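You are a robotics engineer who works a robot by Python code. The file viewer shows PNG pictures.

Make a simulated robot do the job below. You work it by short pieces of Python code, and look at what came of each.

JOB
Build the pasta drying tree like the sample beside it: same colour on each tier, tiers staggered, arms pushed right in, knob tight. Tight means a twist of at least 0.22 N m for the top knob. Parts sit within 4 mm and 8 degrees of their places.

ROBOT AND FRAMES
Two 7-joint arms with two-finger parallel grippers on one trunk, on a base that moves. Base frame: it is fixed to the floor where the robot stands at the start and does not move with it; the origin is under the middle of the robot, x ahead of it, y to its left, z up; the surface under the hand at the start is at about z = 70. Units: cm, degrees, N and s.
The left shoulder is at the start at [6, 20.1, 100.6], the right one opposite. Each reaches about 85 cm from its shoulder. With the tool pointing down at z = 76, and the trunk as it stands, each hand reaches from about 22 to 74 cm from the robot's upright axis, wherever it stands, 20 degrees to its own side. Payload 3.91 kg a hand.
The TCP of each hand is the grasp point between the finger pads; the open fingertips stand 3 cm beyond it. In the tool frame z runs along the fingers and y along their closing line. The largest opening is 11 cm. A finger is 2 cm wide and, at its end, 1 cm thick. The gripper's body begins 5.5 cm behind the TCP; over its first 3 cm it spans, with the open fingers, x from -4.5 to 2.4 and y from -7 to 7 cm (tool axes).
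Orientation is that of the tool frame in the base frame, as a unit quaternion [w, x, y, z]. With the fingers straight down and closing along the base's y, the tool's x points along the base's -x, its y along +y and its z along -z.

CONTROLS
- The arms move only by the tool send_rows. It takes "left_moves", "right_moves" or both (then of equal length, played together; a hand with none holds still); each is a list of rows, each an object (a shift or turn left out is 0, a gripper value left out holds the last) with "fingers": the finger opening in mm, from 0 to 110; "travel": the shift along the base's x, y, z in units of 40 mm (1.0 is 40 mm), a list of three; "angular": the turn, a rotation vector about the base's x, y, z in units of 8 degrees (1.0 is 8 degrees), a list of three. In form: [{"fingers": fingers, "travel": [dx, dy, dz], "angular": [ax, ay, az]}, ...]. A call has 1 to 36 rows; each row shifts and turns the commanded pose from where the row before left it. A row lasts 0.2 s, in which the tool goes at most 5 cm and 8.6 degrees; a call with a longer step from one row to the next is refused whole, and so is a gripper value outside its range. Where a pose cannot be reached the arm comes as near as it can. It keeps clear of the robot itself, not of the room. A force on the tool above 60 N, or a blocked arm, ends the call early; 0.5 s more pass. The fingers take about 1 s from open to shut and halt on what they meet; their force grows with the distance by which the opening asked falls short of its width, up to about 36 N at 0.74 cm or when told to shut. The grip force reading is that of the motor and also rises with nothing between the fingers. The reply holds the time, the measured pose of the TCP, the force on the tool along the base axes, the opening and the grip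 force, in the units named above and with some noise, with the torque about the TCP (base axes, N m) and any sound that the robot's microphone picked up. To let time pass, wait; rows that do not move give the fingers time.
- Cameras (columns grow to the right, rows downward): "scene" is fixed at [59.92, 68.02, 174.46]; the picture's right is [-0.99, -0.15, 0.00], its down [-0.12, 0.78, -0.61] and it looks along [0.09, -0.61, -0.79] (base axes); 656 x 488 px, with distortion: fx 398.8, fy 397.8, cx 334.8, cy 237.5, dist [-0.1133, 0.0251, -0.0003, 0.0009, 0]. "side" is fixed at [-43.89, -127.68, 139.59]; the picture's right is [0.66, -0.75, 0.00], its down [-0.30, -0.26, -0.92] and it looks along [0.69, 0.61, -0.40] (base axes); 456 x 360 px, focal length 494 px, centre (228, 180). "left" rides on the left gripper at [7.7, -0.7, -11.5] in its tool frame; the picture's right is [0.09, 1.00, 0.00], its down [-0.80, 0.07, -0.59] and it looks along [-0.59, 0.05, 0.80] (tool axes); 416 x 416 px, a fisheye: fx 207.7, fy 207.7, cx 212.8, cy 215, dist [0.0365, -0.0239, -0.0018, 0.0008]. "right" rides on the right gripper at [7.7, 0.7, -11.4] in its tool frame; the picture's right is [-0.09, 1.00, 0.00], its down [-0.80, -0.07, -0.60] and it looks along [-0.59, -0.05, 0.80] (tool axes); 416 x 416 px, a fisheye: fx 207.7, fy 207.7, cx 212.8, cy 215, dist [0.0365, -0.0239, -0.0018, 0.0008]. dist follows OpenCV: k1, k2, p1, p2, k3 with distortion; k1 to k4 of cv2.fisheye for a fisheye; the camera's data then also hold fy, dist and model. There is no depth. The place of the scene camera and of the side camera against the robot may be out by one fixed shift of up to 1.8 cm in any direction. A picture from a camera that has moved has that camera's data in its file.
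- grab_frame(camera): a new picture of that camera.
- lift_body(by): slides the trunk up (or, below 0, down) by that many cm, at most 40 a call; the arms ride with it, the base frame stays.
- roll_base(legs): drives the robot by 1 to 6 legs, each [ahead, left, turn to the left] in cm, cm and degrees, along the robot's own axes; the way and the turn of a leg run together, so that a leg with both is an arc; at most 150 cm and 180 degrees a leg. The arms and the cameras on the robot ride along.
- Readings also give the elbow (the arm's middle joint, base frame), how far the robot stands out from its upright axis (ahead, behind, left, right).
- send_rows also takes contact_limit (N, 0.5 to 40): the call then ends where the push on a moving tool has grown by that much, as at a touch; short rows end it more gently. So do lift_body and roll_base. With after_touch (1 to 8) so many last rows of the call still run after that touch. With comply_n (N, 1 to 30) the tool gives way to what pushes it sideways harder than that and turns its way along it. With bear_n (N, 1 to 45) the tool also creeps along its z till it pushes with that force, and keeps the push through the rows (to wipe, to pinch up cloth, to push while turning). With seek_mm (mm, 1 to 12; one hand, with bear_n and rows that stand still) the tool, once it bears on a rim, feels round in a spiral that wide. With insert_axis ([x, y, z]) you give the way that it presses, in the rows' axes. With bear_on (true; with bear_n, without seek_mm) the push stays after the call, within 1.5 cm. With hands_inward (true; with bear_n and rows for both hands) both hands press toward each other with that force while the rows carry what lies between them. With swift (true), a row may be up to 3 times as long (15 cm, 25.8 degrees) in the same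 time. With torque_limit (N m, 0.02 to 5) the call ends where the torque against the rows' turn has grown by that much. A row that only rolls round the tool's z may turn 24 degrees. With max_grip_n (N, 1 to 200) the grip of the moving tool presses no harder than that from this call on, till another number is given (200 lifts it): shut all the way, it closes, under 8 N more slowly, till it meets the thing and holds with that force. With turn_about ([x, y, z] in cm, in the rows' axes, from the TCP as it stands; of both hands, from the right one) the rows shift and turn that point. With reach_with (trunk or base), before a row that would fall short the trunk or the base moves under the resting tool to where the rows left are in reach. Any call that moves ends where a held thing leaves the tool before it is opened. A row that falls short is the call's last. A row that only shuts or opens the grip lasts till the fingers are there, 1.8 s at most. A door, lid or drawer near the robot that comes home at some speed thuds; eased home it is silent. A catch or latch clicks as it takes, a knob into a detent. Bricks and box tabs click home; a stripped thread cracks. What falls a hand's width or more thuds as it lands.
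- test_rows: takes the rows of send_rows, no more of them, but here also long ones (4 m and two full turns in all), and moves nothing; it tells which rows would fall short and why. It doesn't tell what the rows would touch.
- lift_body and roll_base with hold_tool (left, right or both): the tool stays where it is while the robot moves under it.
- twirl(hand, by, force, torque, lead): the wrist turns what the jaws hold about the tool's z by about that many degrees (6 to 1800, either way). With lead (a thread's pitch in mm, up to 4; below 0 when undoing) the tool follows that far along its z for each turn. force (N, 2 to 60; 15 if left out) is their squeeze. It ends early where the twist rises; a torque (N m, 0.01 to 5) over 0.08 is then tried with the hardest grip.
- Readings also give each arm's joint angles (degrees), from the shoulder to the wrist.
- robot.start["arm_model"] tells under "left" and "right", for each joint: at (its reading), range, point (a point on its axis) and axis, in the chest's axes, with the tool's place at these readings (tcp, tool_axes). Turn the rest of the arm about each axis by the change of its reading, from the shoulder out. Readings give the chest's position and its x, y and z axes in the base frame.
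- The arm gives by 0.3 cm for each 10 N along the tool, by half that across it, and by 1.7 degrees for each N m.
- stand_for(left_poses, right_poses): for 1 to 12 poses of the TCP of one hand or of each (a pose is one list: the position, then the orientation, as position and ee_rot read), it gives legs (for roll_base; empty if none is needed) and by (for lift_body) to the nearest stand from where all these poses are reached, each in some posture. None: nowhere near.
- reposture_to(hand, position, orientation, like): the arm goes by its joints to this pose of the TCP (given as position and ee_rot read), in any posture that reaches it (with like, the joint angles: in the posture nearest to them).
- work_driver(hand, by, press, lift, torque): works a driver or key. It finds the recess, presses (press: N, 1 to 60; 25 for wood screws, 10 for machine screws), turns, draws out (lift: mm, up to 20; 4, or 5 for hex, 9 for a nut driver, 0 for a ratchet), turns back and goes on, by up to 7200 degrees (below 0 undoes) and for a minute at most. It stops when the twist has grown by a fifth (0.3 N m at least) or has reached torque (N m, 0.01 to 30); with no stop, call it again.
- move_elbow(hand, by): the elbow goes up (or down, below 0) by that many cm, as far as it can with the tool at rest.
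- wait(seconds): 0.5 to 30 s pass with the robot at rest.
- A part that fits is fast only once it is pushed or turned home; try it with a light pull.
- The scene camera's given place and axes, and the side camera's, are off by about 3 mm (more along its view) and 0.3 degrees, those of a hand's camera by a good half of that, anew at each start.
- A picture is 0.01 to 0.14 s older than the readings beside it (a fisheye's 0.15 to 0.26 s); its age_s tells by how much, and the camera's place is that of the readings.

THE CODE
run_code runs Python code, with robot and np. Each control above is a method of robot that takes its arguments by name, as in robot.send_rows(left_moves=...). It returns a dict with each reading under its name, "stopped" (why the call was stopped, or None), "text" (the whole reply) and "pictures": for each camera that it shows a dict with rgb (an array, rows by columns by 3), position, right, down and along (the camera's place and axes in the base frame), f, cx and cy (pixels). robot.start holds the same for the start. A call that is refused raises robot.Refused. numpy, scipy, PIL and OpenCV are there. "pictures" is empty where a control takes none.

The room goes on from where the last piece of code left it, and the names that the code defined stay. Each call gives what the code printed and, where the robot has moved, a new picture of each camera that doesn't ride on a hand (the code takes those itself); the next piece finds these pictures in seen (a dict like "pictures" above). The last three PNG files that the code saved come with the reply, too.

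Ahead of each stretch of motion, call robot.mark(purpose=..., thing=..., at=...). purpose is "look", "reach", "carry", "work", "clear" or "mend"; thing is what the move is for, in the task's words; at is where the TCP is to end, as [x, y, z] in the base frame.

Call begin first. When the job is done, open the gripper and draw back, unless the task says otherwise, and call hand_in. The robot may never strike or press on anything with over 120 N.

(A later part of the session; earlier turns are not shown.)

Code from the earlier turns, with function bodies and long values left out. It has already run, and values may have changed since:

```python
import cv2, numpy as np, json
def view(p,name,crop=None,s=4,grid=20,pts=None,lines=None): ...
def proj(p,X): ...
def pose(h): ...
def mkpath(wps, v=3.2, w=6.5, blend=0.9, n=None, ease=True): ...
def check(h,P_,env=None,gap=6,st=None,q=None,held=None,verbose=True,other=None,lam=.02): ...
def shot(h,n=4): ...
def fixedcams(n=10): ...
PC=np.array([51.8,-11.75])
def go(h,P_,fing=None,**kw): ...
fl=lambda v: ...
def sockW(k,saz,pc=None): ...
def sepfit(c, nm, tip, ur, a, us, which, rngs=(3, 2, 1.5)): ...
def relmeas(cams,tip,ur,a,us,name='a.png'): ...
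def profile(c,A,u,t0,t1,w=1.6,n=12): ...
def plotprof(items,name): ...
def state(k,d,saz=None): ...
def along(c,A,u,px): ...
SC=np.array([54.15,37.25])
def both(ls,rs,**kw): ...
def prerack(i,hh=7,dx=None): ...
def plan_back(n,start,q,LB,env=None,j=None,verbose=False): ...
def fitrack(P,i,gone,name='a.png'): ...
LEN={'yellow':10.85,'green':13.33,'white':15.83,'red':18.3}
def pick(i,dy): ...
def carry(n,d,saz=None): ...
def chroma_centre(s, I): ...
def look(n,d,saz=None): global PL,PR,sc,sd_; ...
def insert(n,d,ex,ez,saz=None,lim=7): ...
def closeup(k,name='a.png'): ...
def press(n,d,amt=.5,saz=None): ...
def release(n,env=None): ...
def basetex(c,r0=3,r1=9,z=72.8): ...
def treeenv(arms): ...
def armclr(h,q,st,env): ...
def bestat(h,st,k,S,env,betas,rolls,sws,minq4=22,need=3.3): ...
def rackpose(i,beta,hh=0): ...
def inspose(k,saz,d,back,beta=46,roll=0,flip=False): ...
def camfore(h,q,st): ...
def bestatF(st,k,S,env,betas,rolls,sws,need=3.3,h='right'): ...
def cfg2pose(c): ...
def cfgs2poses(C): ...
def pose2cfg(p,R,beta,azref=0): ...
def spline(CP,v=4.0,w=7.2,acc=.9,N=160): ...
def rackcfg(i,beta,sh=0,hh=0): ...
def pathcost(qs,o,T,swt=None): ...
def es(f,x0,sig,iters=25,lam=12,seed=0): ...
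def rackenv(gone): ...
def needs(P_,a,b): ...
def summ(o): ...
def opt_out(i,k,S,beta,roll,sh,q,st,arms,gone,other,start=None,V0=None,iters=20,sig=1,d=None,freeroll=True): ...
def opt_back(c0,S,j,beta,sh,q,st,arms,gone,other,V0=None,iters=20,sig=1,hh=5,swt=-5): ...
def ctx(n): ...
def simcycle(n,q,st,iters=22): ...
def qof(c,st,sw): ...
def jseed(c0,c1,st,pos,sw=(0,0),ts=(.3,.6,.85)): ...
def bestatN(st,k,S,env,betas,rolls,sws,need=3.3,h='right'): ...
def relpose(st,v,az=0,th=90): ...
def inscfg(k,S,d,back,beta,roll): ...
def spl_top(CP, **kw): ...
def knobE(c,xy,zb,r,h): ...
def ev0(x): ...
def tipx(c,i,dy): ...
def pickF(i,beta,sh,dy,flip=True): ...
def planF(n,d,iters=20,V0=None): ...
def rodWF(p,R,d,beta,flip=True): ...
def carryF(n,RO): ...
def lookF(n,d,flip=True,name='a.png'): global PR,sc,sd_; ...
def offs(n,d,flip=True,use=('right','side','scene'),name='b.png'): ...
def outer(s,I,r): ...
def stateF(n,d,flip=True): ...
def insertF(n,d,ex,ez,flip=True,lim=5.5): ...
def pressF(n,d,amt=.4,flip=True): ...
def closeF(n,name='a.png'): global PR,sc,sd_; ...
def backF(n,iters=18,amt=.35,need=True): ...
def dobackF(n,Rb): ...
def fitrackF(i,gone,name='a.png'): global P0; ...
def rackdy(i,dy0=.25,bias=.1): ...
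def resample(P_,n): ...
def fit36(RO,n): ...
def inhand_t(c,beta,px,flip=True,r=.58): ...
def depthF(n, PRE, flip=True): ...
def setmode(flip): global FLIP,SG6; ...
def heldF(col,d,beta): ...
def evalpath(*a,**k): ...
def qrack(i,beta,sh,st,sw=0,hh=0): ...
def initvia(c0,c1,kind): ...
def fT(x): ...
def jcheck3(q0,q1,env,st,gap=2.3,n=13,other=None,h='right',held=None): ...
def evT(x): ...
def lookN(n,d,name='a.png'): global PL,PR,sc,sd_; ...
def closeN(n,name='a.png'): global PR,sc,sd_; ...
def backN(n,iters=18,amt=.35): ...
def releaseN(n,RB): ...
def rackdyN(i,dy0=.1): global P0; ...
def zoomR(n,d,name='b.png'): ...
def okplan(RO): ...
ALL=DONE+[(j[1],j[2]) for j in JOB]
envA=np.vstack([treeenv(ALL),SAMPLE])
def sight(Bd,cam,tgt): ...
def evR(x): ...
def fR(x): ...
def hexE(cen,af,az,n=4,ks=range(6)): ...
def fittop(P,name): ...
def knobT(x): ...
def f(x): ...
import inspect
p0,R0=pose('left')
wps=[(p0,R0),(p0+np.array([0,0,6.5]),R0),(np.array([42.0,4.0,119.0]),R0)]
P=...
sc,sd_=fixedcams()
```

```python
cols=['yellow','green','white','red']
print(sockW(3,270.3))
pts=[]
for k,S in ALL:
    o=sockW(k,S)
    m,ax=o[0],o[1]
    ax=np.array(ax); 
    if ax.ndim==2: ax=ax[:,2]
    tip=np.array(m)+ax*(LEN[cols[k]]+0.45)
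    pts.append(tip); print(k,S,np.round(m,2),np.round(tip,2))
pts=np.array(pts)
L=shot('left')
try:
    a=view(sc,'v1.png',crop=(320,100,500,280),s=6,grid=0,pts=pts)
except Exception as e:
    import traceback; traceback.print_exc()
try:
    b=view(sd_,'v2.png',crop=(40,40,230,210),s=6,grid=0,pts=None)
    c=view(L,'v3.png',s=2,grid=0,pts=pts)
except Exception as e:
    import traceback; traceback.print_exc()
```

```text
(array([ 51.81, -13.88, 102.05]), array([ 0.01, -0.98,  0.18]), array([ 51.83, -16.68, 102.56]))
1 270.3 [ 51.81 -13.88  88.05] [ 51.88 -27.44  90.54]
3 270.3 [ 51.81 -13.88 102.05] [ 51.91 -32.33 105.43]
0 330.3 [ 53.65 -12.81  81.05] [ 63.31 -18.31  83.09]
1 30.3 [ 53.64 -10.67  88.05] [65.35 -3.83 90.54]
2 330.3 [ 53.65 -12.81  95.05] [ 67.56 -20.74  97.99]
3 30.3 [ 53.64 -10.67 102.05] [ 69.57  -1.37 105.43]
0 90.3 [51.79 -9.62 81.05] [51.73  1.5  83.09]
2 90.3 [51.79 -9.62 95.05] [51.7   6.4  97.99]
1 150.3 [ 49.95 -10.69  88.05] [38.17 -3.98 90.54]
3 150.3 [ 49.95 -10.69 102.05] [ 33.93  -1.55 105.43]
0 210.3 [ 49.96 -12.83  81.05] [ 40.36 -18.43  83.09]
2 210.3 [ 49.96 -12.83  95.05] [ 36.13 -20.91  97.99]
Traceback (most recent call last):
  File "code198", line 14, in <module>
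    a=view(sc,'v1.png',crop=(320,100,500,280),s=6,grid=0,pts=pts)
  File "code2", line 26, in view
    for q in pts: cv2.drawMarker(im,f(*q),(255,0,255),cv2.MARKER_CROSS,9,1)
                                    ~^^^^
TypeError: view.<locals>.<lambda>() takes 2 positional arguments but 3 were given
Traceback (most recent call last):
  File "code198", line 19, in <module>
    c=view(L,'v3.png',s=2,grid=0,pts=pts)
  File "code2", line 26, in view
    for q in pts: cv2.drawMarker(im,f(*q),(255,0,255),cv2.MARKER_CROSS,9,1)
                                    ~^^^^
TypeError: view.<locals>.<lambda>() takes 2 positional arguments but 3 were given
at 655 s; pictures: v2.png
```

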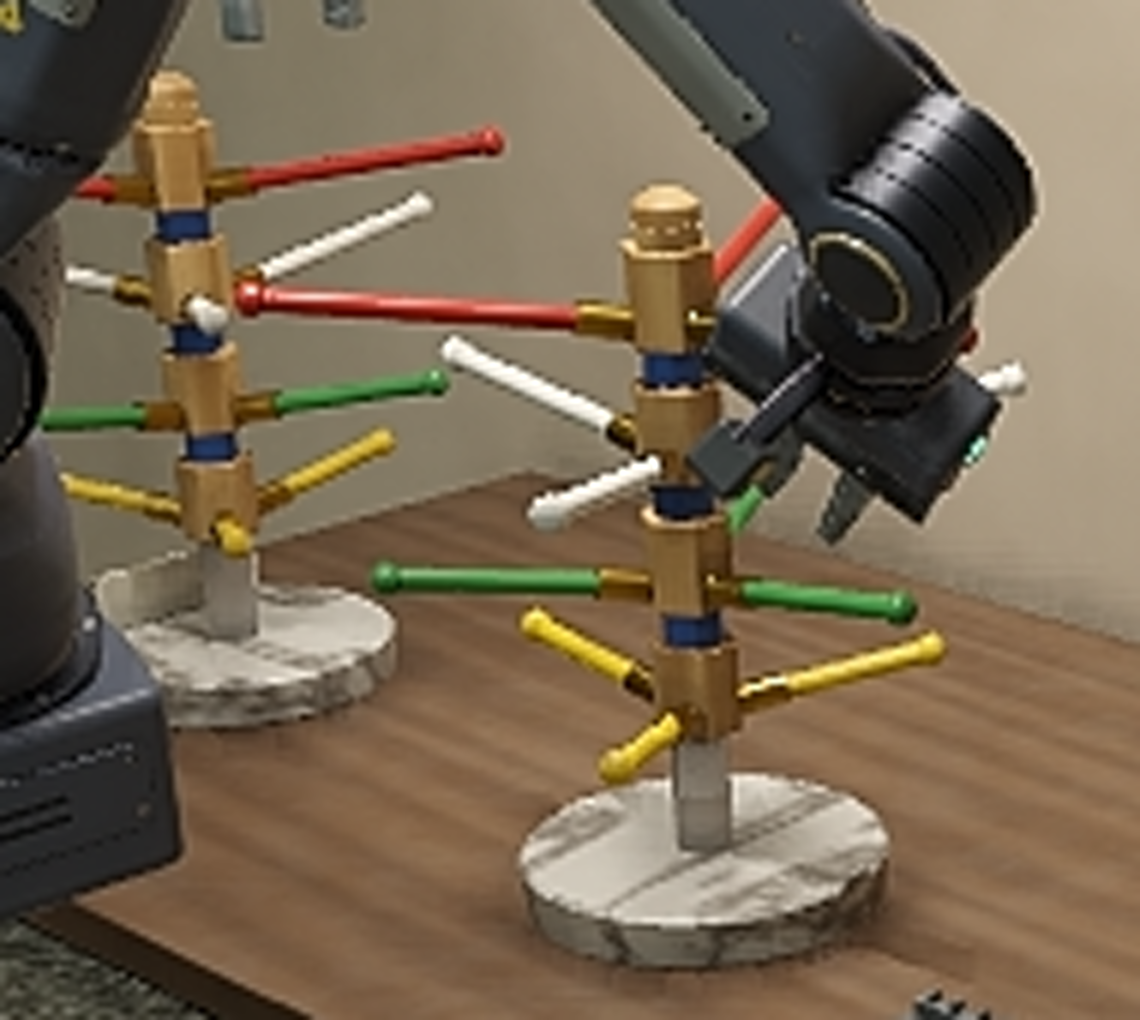

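```python
a=view(sc,'v1.png',crop=(320,100,500,280),s=6,grid=0,pts=proj(sc,pts))
c=view(L,'v3.png',s=3,grid=0,pts=proj(L,pts))
Rr=shot('right')
c=view(Rr,'v2.png',s=3,grid=0,pts=proj(Rr,pts))
```

```text
at 655 s; pictures: v1.png, v3.png, v2.png
```

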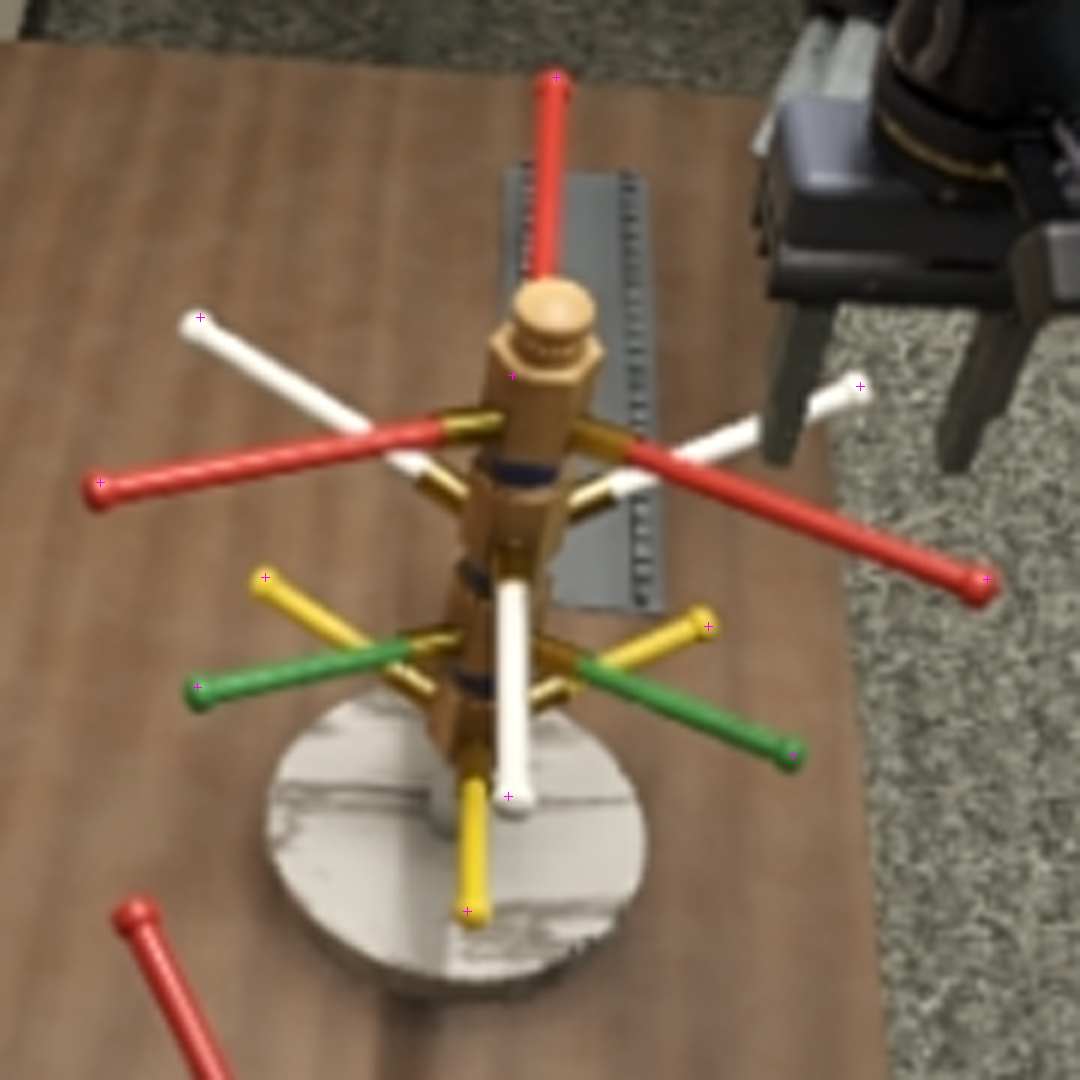

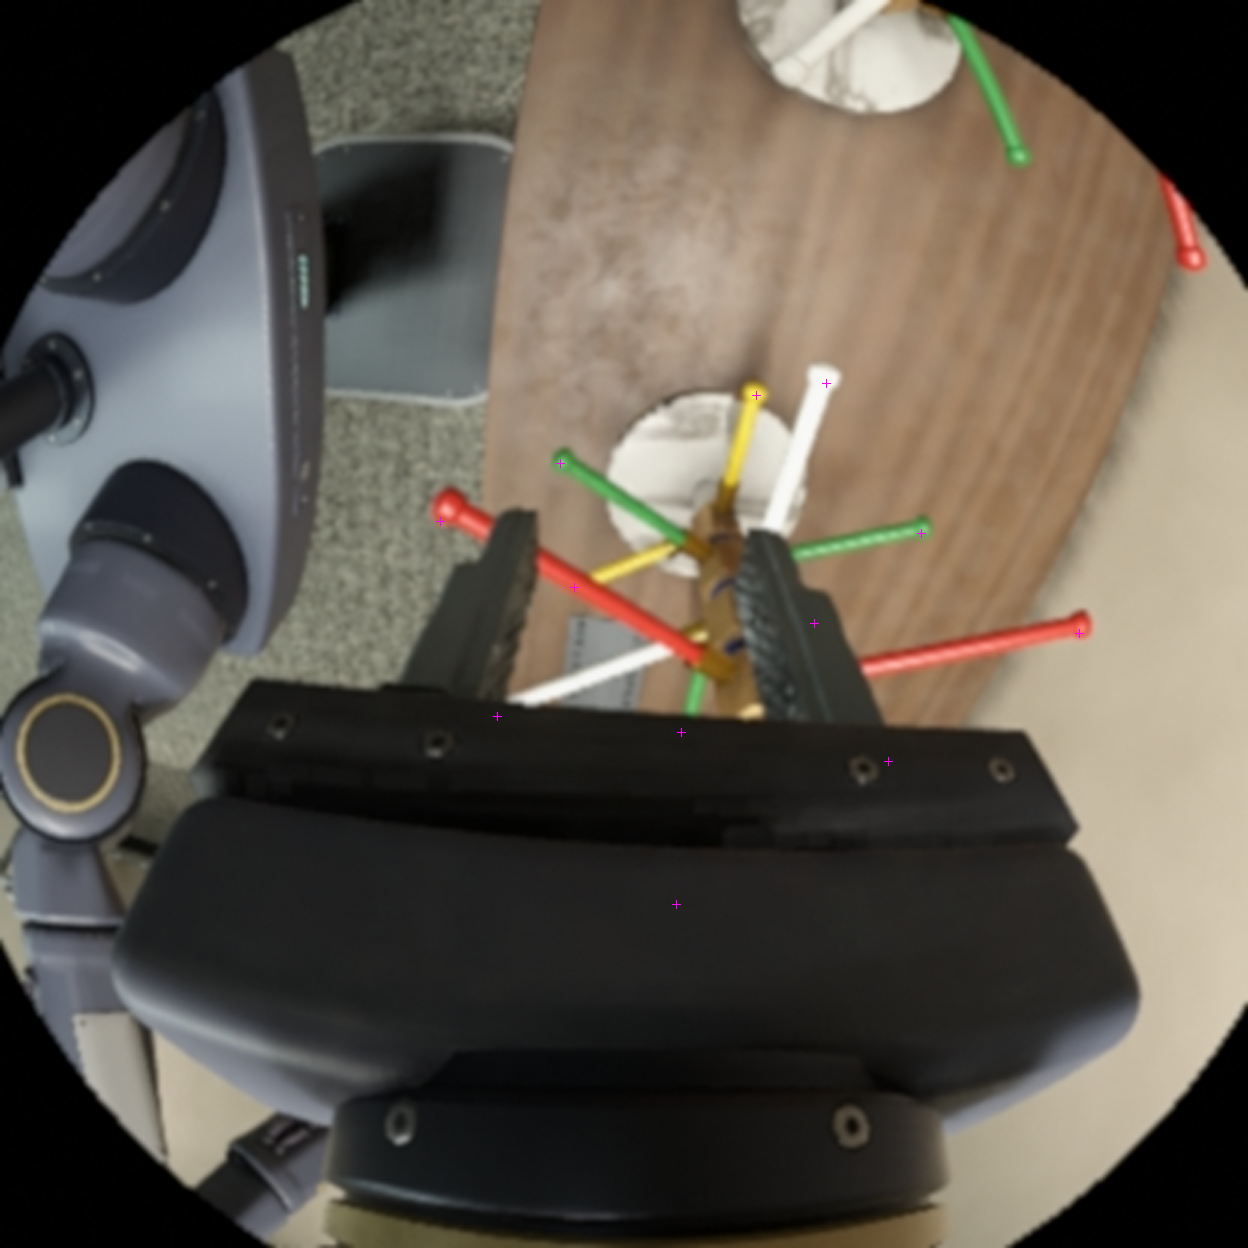

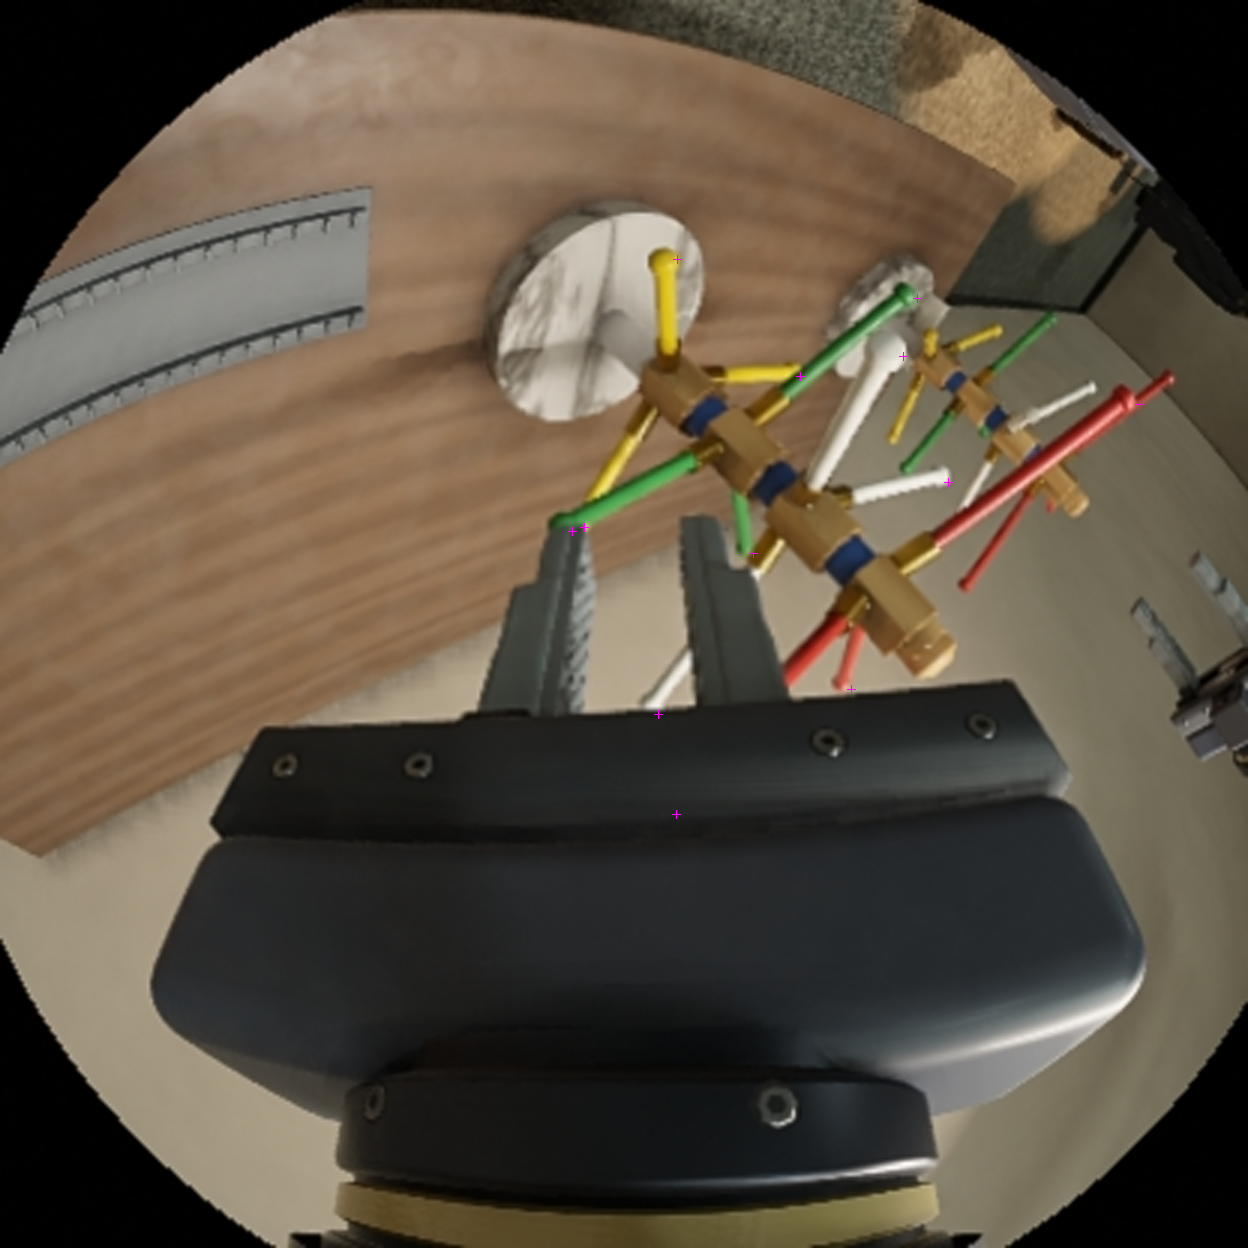

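```python
top=np.array([[PC[0],PC[1],105.95],[PC[0],PC[1],108.5]])
b=view(sd_,'v2.png',crop=(90,50,220,180),s=9,grid=0,pts=proj(sd_,np.vstack([pts,top])))
```

```text
at 655 s; pictures: v2.png
```

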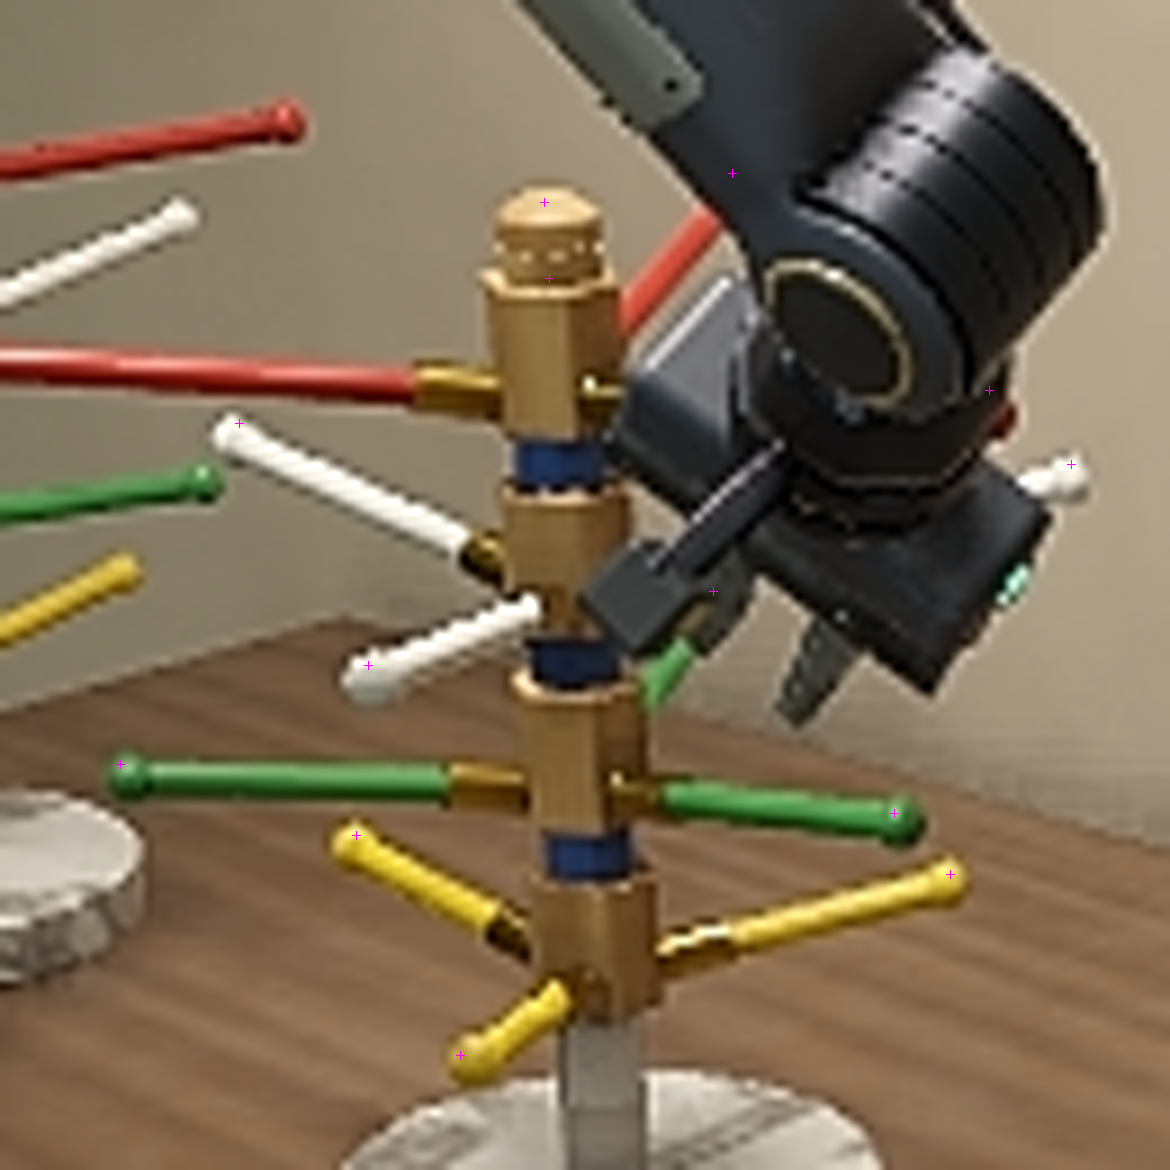

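Request:
hand_in()

```text
Handed in.
```

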